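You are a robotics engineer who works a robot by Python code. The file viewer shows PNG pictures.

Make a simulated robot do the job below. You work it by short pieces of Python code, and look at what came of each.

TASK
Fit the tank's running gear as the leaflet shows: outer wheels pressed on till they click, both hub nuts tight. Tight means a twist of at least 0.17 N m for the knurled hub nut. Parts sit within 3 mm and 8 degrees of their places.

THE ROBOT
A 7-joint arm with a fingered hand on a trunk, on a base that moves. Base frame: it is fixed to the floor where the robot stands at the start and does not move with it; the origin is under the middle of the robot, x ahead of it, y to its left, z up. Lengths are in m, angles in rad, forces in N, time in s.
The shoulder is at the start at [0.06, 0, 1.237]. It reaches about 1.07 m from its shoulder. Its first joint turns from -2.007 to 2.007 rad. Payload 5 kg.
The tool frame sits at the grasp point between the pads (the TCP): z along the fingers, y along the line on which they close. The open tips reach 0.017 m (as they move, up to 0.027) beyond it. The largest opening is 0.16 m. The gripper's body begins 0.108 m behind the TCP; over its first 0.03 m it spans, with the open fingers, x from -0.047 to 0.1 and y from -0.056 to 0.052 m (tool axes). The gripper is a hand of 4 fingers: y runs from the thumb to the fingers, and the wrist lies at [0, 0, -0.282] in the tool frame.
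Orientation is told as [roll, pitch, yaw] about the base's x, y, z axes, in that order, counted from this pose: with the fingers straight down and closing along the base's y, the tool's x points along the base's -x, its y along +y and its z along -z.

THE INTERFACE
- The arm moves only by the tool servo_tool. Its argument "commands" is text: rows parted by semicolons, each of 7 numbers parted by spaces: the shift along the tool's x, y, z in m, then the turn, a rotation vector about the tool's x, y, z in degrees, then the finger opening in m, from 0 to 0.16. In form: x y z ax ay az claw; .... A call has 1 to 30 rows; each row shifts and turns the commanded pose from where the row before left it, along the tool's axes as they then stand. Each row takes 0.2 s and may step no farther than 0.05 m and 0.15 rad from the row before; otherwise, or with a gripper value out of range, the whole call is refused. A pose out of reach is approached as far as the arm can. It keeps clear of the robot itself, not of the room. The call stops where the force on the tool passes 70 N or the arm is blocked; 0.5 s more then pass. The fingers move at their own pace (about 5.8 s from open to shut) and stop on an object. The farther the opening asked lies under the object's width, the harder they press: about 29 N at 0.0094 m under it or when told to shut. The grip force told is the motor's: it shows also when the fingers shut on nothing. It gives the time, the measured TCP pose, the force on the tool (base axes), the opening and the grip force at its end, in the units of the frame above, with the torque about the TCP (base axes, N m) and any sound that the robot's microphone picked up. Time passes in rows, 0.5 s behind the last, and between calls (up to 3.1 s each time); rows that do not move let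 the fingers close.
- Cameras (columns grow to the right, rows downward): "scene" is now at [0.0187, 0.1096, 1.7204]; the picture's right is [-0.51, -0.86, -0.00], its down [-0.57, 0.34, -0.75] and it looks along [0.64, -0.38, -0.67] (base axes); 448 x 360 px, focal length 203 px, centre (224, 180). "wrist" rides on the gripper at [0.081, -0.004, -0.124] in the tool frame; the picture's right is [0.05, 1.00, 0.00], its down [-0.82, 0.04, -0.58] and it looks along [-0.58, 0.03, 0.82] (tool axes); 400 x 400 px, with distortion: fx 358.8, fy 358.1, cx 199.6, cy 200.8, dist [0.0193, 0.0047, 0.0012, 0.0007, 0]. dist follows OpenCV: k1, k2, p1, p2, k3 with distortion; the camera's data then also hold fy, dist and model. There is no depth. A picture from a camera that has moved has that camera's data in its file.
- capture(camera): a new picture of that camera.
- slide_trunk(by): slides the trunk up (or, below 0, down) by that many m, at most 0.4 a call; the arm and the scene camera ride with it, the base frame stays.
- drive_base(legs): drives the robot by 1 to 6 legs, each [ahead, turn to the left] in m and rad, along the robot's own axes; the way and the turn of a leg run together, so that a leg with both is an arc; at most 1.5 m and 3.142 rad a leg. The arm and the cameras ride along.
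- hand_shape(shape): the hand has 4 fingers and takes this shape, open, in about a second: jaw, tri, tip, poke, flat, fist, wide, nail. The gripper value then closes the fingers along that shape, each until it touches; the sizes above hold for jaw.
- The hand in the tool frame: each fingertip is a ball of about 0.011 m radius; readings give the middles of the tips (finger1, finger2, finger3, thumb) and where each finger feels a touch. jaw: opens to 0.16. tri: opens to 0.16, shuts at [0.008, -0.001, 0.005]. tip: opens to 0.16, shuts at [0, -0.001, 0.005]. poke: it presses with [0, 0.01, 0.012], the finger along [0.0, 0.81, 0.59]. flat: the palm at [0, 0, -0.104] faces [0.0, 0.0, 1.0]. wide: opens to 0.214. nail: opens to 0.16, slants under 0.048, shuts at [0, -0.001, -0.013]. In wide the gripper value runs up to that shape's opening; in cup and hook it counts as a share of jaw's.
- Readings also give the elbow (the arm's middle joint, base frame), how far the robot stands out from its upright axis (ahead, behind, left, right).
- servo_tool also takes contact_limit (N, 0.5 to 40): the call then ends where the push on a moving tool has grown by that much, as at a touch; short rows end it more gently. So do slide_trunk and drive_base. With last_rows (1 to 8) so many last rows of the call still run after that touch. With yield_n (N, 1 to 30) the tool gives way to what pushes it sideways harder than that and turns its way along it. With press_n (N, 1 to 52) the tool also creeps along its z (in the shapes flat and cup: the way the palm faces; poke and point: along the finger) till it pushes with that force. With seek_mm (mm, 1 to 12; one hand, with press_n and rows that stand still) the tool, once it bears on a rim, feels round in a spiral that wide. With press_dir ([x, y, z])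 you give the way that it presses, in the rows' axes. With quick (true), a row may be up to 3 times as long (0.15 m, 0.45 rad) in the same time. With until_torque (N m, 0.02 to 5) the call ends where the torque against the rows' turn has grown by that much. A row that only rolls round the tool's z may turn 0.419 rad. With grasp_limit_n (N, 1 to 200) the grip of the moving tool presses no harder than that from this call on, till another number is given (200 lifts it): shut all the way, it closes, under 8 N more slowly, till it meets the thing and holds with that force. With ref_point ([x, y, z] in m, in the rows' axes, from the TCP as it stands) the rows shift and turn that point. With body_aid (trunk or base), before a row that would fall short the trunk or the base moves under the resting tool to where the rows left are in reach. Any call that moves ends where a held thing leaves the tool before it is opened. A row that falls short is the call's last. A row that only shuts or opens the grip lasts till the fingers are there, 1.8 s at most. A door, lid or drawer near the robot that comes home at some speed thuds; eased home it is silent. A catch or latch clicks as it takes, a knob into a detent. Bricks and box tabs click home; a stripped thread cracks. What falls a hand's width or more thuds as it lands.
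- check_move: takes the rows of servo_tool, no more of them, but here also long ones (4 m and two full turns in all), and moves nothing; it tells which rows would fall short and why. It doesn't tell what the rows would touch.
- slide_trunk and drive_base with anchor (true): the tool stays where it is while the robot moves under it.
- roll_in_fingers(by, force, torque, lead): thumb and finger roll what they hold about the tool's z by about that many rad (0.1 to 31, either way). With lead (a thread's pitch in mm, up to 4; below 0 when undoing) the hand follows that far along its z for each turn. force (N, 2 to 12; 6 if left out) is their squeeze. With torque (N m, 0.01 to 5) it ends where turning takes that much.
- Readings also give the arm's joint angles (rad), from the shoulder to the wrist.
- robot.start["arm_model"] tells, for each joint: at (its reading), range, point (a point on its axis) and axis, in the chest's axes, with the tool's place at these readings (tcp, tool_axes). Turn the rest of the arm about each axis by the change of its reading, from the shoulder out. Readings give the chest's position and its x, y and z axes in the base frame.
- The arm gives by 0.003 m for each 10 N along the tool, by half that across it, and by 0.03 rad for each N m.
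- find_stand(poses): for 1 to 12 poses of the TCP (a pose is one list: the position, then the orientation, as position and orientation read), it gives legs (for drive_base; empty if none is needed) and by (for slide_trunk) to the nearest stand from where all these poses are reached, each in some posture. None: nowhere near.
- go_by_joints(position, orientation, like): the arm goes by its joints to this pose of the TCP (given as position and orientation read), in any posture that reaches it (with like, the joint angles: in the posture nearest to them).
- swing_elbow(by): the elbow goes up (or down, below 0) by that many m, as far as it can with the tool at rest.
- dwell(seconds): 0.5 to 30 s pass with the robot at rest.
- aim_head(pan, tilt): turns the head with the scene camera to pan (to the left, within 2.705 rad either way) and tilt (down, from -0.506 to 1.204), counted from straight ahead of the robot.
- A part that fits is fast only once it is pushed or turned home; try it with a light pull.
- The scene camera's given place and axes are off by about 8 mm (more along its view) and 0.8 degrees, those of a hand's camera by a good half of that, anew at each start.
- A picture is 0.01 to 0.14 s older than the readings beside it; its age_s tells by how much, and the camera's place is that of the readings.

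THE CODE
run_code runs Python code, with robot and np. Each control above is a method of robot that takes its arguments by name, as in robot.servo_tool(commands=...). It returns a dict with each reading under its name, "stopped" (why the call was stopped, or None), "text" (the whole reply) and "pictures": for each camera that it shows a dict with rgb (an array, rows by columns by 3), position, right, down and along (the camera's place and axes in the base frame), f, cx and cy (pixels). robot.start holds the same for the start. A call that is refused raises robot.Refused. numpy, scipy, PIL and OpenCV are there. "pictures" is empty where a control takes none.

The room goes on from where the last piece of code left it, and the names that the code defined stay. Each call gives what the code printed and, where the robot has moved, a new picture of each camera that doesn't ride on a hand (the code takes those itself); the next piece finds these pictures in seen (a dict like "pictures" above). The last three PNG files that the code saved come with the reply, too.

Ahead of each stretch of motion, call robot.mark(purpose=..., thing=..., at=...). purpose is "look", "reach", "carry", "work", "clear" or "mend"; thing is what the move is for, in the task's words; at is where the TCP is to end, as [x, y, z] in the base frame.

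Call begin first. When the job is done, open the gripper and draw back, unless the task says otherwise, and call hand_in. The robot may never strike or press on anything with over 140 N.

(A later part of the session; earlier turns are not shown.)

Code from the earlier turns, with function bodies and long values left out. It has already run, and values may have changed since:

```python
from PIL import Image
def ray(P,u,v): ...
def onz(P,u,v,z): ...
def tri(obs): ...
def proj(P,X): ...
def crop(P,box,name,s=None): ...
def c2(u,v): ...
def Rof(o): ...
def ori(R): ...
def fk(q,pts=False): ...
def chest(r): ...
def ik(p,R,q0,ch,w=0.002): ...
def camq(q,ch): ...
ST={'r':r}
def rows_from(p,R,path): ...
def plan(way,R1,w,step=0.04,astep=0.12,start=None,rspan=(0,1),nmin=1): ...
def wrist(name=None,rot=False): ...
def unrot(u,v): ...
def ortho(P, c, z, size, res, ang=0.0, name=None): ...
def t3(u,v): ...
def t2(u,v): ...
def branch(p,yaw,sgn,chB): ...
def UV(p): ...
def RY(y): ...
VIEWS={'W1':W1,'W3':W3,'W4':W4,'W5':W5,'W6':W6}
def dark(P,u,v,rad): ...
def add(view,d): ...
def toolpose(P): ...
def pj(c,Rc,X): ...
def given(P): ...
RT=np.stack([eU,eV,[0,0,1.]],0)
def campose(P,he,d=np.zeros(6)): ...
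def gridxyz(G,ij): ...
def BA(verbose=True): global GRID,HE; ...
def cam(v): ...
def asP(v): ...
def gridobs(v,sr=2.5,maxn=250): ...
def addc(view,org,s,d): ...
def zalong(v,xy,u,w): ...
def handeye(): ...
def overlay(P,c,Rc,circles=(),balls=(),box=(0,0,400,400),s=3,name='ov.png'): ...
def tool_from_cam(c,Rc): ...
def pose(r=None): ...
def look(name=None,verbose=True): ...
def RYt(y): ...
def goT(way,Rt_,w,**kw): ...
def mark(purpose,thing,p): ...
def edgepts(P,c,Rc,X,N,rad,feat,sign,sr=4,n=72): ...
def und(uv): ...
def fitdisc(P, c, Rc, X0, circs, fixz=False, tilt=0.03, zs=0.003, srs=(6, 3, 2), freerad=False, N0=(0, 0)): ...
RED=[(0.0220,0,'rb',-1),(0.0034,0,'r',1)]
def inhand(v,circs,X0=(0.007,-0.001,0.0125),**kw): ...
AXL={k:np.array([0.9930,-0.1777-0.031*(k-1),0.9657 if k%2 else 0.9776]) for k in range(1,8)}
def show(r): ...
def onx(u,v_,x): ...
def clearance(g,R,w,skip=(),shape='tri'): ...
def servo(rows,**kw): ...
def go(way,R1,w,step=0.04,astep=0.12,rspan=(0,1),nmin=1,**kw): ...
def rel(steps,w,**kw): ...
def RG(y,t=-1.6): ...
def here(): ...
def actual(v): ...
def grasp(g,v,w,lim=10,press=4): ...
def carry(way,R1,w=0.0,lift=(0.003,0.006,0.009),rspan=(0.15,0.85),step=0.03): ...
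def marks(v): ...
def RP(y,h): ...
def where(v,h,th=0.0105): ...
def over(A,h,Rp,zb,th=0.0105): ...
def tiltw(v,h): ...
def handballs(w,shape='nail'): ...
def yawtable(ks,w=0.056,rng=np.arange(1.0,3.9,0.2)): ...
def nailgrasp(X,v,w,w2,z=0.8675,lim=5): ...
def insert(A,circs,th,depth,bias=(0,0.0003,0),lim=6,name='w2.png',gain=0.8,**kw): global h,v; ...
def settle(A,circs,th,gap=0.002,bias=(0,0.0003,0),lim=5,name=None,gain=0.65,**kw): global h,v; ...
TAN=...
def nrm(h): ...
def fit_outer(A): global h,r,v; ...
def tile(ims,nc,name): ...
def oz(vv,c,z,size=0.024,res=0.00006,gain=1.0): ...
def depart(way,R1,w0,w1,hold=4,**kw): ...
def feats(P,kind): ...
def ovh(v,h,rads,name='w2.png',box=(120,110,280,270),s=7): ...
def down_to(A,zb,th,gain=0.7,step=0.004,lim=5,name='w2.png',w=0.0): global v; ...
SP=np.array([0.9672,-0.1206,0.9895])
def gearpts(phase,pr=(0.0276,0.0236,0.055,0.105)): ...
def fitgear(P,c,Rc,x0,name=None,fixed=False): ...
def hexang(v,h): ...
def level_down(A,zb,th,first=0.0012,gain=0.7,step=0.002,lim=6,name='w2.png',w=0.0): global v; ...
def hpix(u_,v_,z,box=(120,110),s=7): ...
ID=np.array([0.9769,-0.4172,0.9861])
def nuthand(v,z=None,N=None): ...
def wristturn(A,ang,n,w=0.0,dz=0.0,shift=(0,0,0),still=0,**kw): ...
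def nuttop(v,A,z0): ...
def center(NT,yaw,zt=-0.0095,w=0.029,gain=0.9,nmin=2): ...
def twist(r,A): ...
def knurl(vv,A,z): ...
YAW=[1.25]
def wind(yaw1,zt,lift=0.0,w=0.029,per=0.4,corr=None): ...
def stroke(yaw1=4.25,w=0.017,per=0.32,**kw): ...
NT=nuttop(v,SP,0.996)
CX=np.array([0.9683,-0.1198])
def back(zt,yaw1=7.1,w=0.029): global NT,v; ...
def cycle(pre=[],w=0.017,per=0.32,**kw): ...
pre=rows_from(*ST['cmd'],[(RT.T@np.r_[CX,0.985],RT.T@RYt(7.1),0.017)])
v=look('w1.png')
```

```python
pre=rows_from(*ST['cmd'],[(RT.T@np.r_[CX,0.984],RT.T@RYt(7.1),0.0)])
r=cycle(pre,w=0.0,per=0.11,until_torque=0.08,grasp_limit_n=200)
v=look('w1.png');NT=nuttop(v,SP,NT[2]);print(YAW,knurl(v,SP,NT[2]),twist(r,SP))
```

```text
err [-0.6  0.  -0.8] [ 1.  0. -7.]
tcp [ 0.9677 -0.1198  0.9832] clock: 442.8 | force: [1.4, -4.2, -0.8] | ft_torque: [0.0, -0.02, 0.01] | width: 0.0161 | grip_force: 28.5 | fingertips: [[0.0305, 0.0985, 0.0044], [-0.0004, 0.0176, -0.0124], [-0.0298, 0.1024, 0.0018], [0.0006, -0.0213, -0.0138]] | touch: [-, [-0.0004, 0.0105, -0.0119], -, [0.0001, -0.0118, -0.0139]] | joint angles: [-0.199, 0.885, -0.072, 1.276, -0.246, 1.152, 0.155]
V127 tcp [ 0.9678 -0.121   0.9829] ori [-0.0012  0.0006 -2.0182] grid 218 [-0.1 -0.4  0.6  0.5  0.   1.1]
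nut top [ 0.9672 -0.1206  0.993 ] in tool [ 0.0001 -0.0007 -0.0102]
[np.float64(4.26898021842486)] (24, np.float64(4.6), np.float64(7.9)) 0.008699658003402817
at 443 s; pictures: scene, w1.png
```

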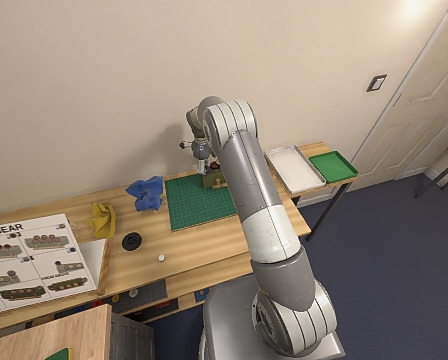

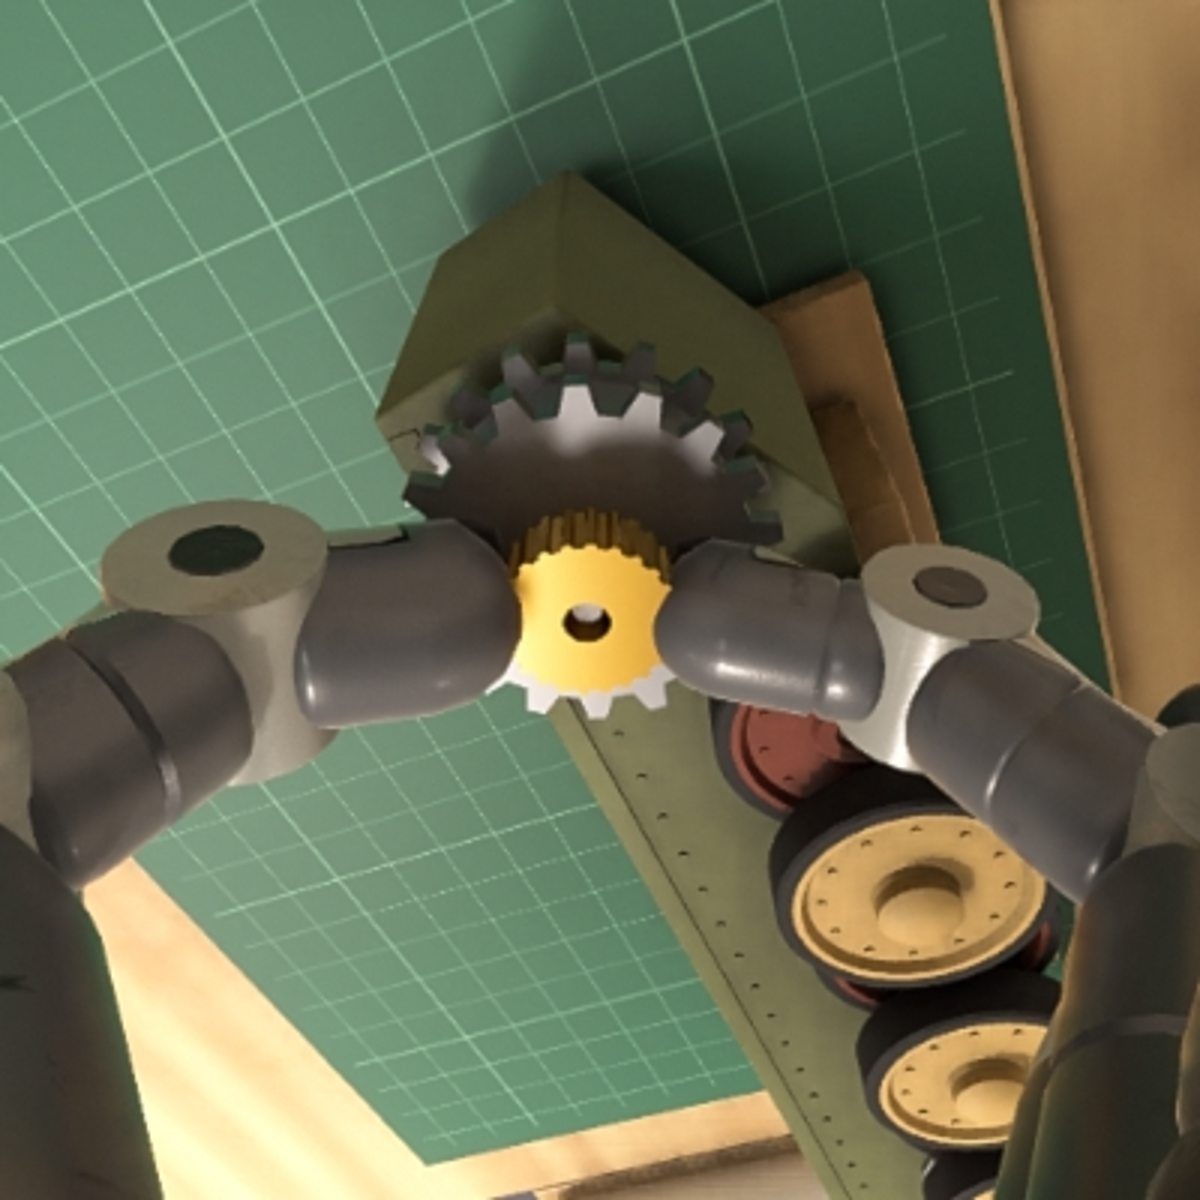

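```python
back(0.9840)
r=cycle(w=0.0,per=0.11,until_torque=0.08)
v=look('w1.png');NT=nuttop(v,SP,NT[2]);print(YAW,knurl(v,SP,NT[2]),twist(r,SP))
```

```text
err [-0.7 -0.5  0.1] [-1. -0.  7.]
V128 tcp [ 0.9665 -0.1201  0.9837] ori [ 0.     -0.0001  0.825 ] grid 86 [-0.2 -0.2  0.  -0.3  0.2  0.2]
nut top [ 0.9672 -0.1206  0.9928] in tool [-0.0001 -0.0009 -0.0091]
(24, np.float64(4.4), np.float64(6.8)) [0.1, 0.1, -0.2] None
   err [0. 0. 0.] [0. 0. 0.]
tcp [ 0.9683 -0.1201  0.9834] clock: 451.1 | force: [0.6, 0.2, 0.6] | ft_torque: [-0.01, 0.08, 0.01] | width: 0.0169 | grip_force: 29.1 | fingertips: [[0.0303, 0.0953, 0.0037], [-0.0001, 0.018, -0.012], [-0.0303, 0.0951, 0.0044], [-0.0006, -0.0217, -0.0142]] | touch: [-, [0.0004, 0.0109, -0.012], -, [0.0002, -0.0127, -0.0123]] | joint angles: [-0.094, 0.888, 0.105, 1.271, -0.414, 1.162, -0.628] | stopped in row 21: the torque grew by the amount asked; the commanded pose is now the measured one
V129 tcp [ 0.9674 -0.1194  0.9846] ori [-0.0016  0.002  -1.1398] grid 85 [ 1.2  0.3 -0.3  0.1 -0.6  1.4]
nut top [ 0.967  -0.1207  0.993 ] in tool [-0.001  -0.0009 -0.0084]
[np.float64(5.143185307179586)] (24, np.float64(8.8), np.float64(8.5)) 0.009389223178943964
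at 451 s; pictures: scene, w1.png
```

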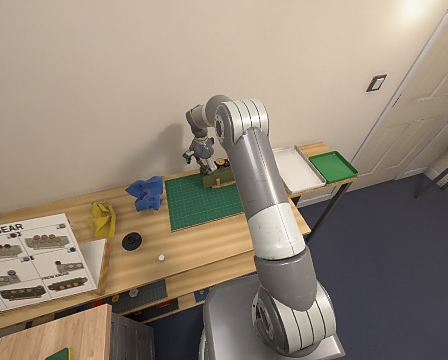

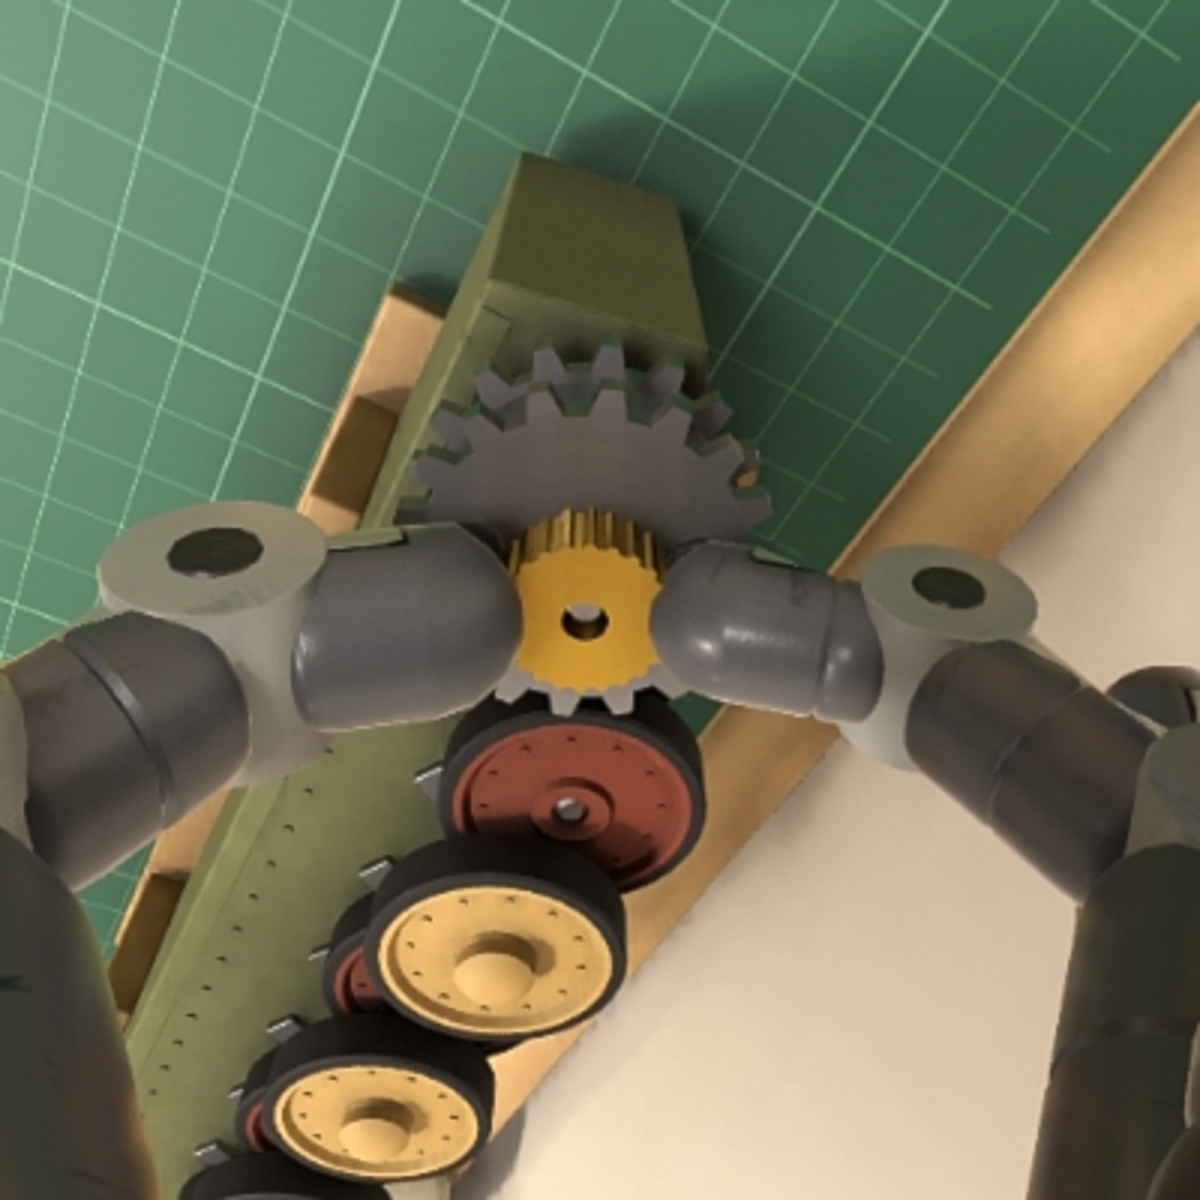

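```python
r=wristturn(SP,0.55,22,dz=-0.0005,until_torque=0.22)
v=look('w1.png');NT=nuttop(v,SP,NT[2]);print(knurl(v,SP,NT[2]),twist(r,SP))
r=robot.dwell(seconds=0.5);show(r)
```

```text
err [0. 0. 0.] [0. 0. 0.]
tcp [ 0.9683 -0.1201  0.9834] clock: 452.8 | force: [0.3, 0.2, 0.0] | ft_torque: [0.04, 0.06, 0.22] | width: 0.0169 | grip_force: 29.1 | fingertips: [[0.0303, 0.0953, 0.0037], [-0.0001, 0.018, -0.012], [-0.0303, 0.0951, 0.0044], [-0.0006, -0.0217, -0.0142]] | touch: [-, [-0.0004, 0.0112, -0.0124], -, [0.0012, -0.0121, -0.0124]] | joint angles: [-0.108, 0.888, 0.084, 1.265, -0.398, 1.168, -0.548] | stopped in row 5: the torque grew by the amount asked; the commanded pose is now the measured one
V130 tcp [ 0.9674 -0.1193  0.9846] ori [-0.0047  0.0014 -1.2334] grid 94 [-0.5 -0.7 -0.  -0.7  1.8  1.2]
nut top [ 0.967  -0.1207  0.9928] in tool [-0.0011 -0.0009 -0.0082]
(24, np.float64(7.7), np.float64(8.4)) 0.2197331002972959
tcp [ 0.9683 -0.1201  0.9834] clock: 453.3 | force: [0.3, 0.4, -0.1] | mean force: [0.49, 0.1, 0.61] | ft_torque: [0.02, 0.05, 0.23] | width: 0.0169 | grip_force: 28.8 | fingertips: [[0.0303, 0.0953, 0.0037], [-0.0001, 0.018, -0.012], [-0.0303, 0.0951, 0.0044], [-0.0006, -0.0217, -0.0142]] | touch: [-, [0.0005, 0.0104, -0.0124], -, [0.0011, -0.0118, -0.0128]] | joint angles: [-0.108, 0.888, 0.084, 1.267, -0.398, 1.168, -0.546]
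at 453 s; pictures: scene, w1.png
```

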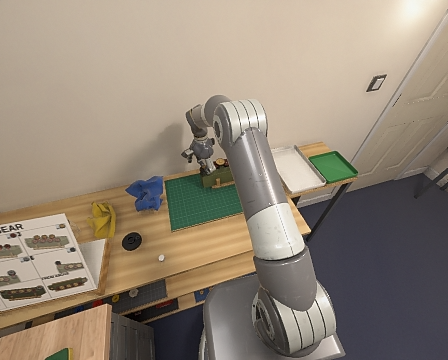

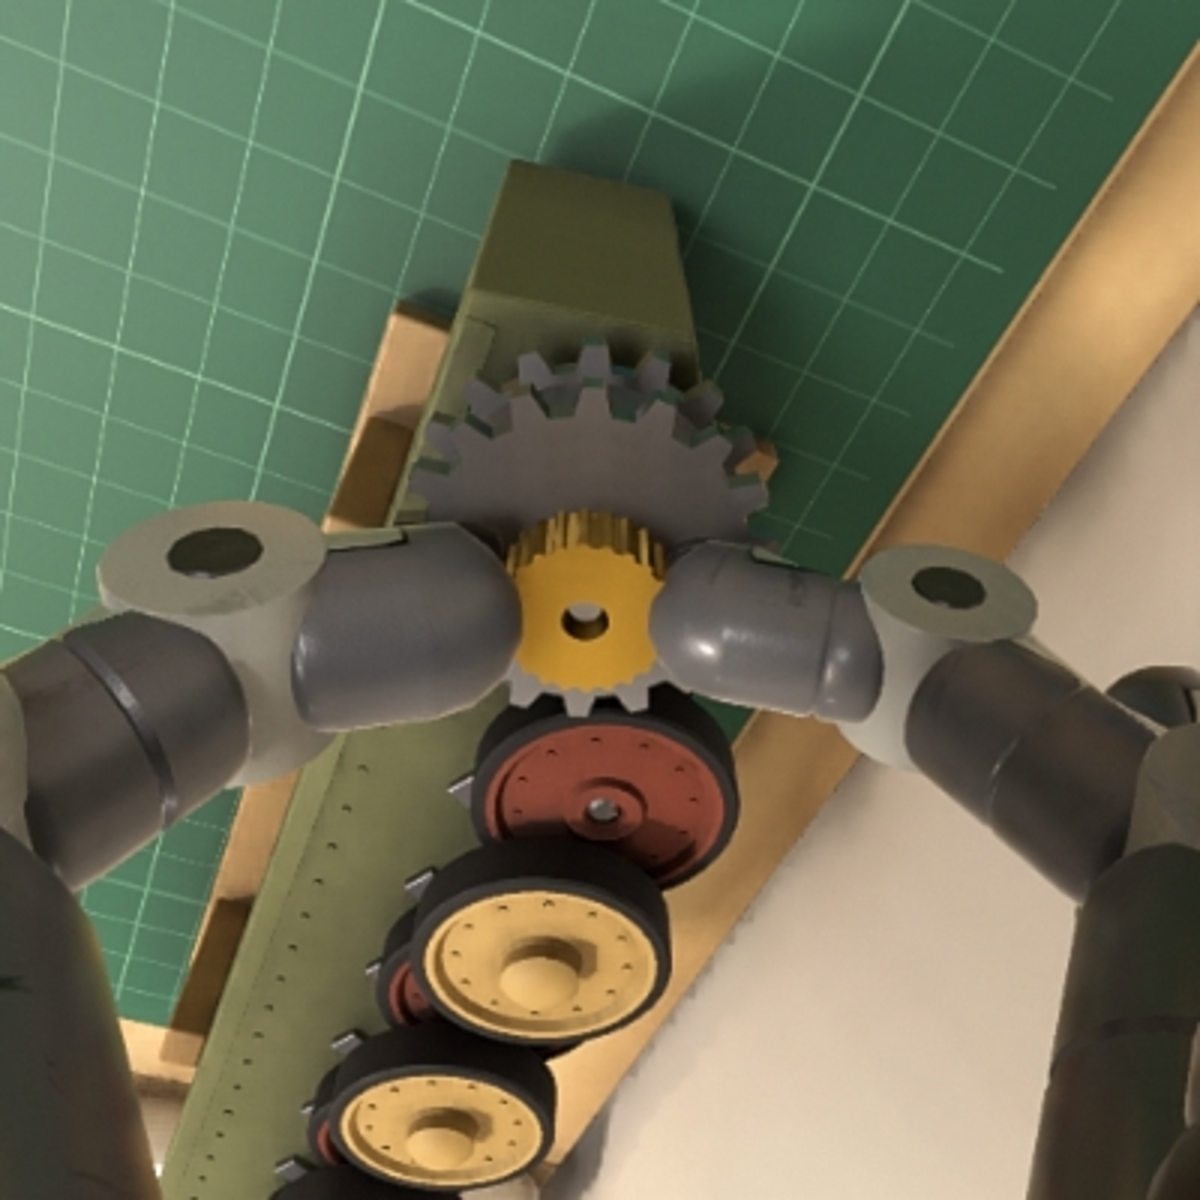

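```python
p0=here();end=np.array([0.92,-0.12,1.13])
mark('clear','hub nut on the sprocket',end)
r=servo(['0 0 0 0 0 0 0.034']);show(r)
r=depart([p0+[0,0,0.02],p0+[-0.005,0,0.06],end],RYt(5.05),0.034,0.07,hold=2,step=0.03)
v=look('w1.png')
```

```text
err [ 0.1 -0.1 -0.2] [ 0. -1. -4.]
tcp [ 0.9684 -0.1202  0.9832] clock: 454.8 | force: [0.3, 0.1, 0.6] | mean force: [0.1, -0.25, 0.6] | ft_torque: [0.0, 0.01, 0.0] | width: 0.0342 | grip_force: 0.0 | fingertips: [[0.0299, 0.1239, -0.014], [-0.0004, 0.026, -0.0118], [-0.0302, 0.1234, -0.0137], [0.0007, -0.0297, -0.0136]] | joint angles: [-0.108, 0.888, 0.084, 1.269, -0.394, 1.162, -0.539]
   err [-0.4  2.7 -0.1] [ 1.  0. -8.]
tcp [ 0.9196 -0.1173  1.1299] clock: 456.9 | force: [0.3, 0.9, 0.6] | ft_torque: [0.01, 0.01, -0.03] | width: 0.0702 | grip_force: 0.0 | fingertips: [[0.0305, 0.1251, -0.0154], [0.0, 0.0462, 0.0046], [-0.0298, 0.1244, -0.0148], [0.0003, -0.0483, 0.0034]] | joint angles: [-0.108, 0.592, 0.084, 1.396, -0.436, 1.365, -0.614]
V131 tcp [ 0.9188 -0.1187  1.1304] ori [-0.0009  0.0003 -1.2397] grid 216 [-0.3 -0.5 -0.3 -0.4  1.4  2. ]
at 457 s; pictures: scene, w1.png
```

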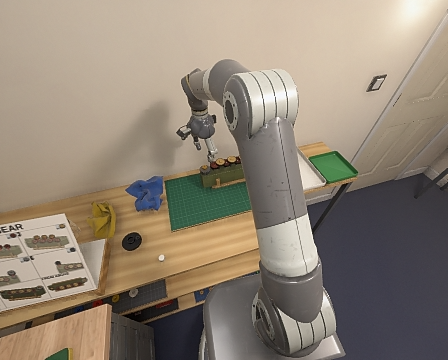

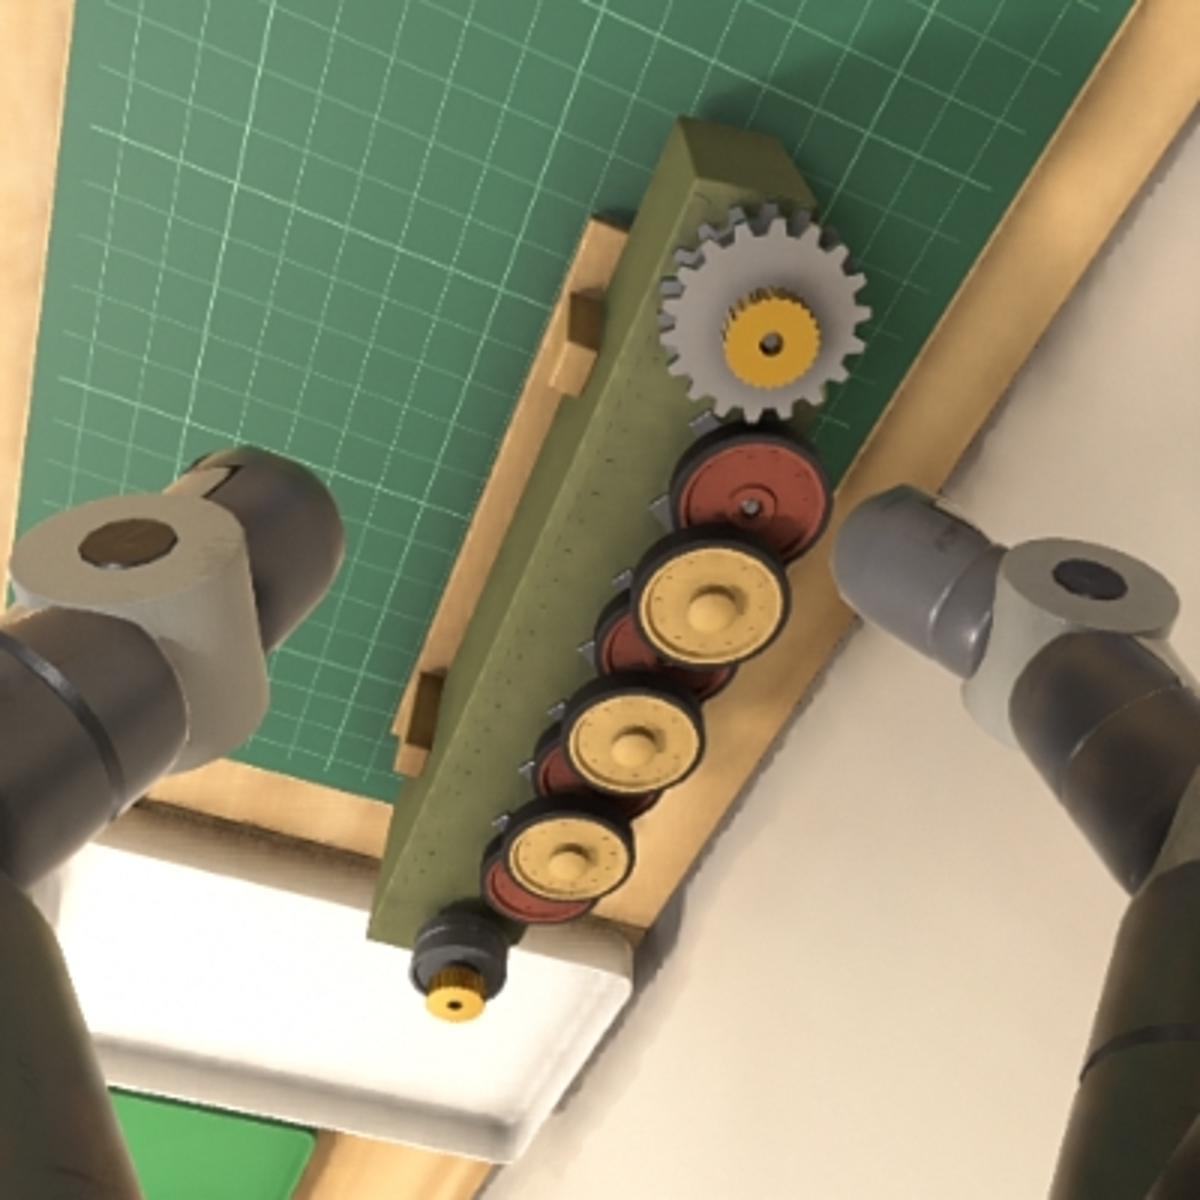

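```python
for k in (2,4,6):
    x=fitdisc(VIEWS[v],*cam(v),AXL[k]+[0,0,0.0],TAN,tilt=0.2)[0];print(k,(x[:3]-AXL[k])*1000,np.degrees(x[3:5]))
x=fitdisc(VIEWS[v],*cam(v),AXL[1],RED,tilt=0.2)[0];print(1,(x[:3]-AXL[1])*1000,np.degrees(x[3:5]))
nuttop(v,SP,0.9927);nuttop(v,ID,0.9897)
S=robot.capture(camera='scene')['pictures']['scene']['rgb']
Image.fromarray(S).crop((0,130,370,330)).resize((1480,800),Image.BICUBIC).save('w1.png')
Image.fromarray(robot.start['pictures']['scene']['rgb']).resize((1344,1080),Image.BICUBIC).save('w2.png')
```

```text
2 [-0.3258  0.7817  2.8393] [0.2845 0.4275]
4 [-0.3237  0.9082  2.6822] [0.5485 0.9817]
6 [-0.6077  1.6742  3.0254] [0.7991 0.0632]
1 [-0.4225  1.0092  2.9976] [ 0.7459 -0.5443]
nut top [ 0.9672 -0.1206  0.9929] in tool [-0.0176  0.0452  0.1374]
nut top [ 0.9769 -0.4172  0.9905] in tool [-0.3012 -0.042   0.1398]
at 457 s; pictures: w1.png, w2.png
```

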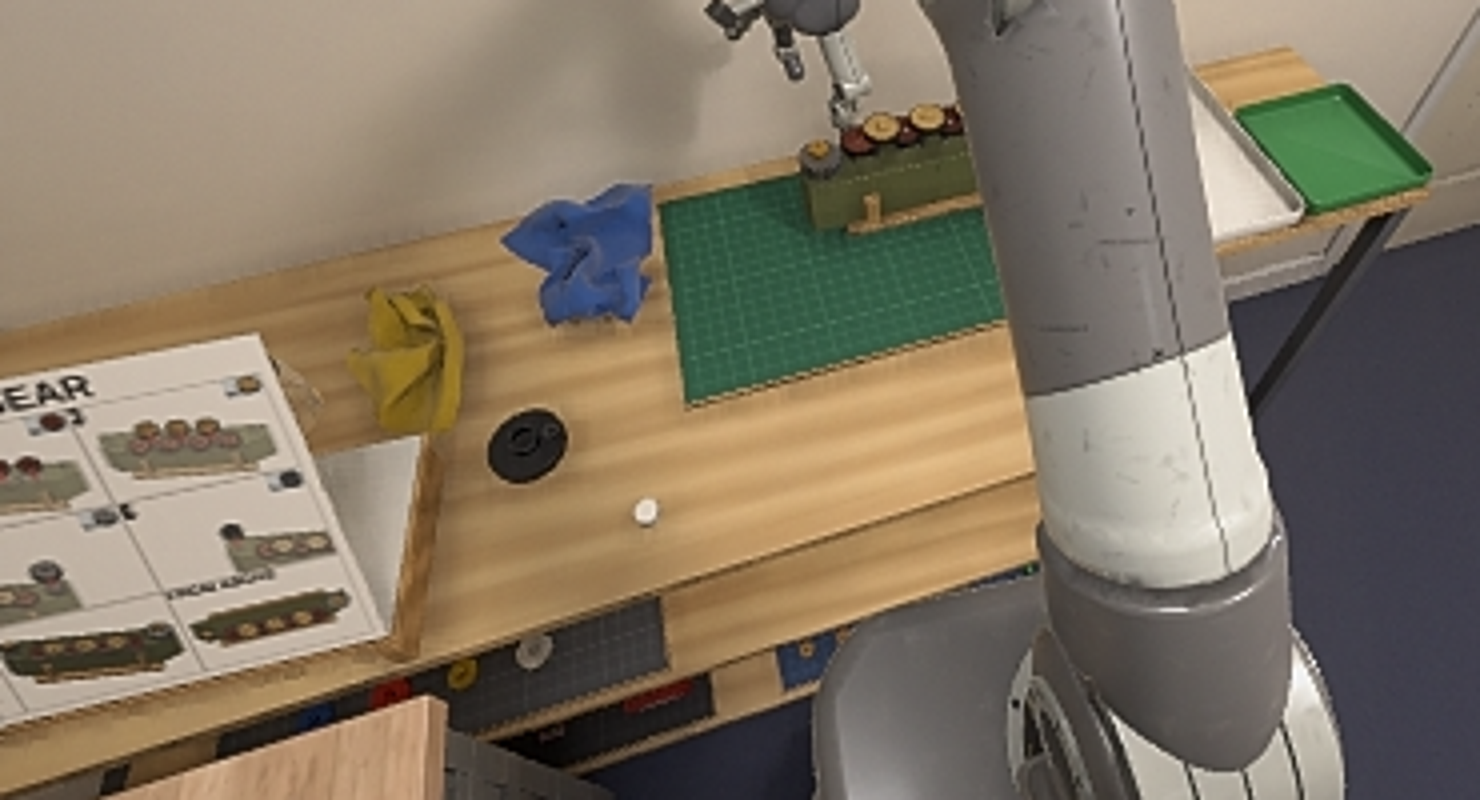

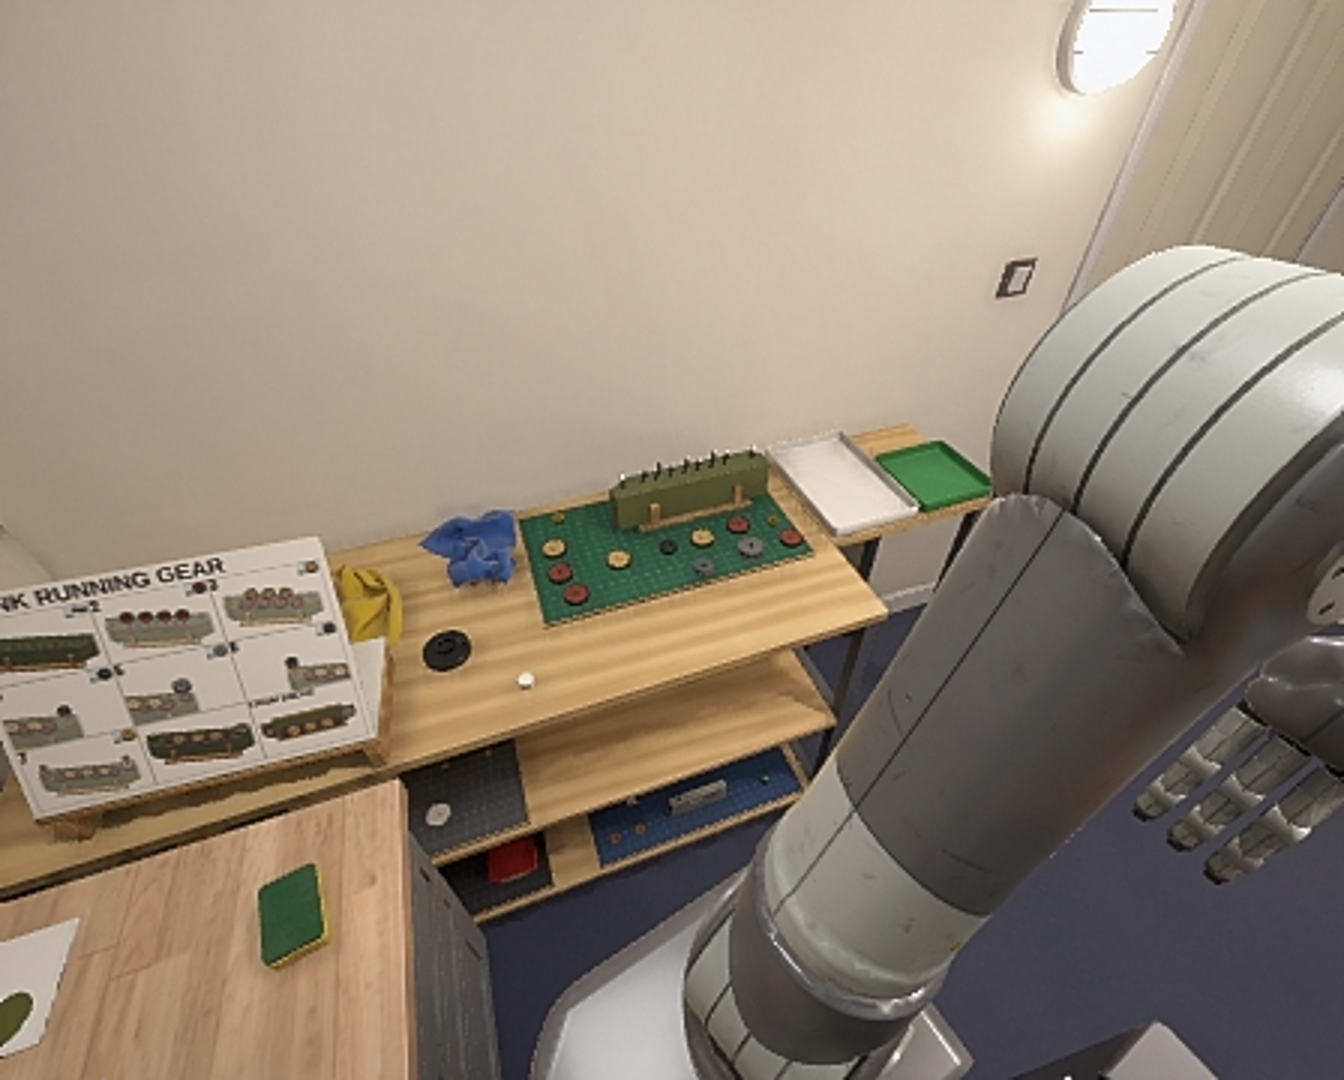

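Request:
hand_in()

```text
Handed in.
```

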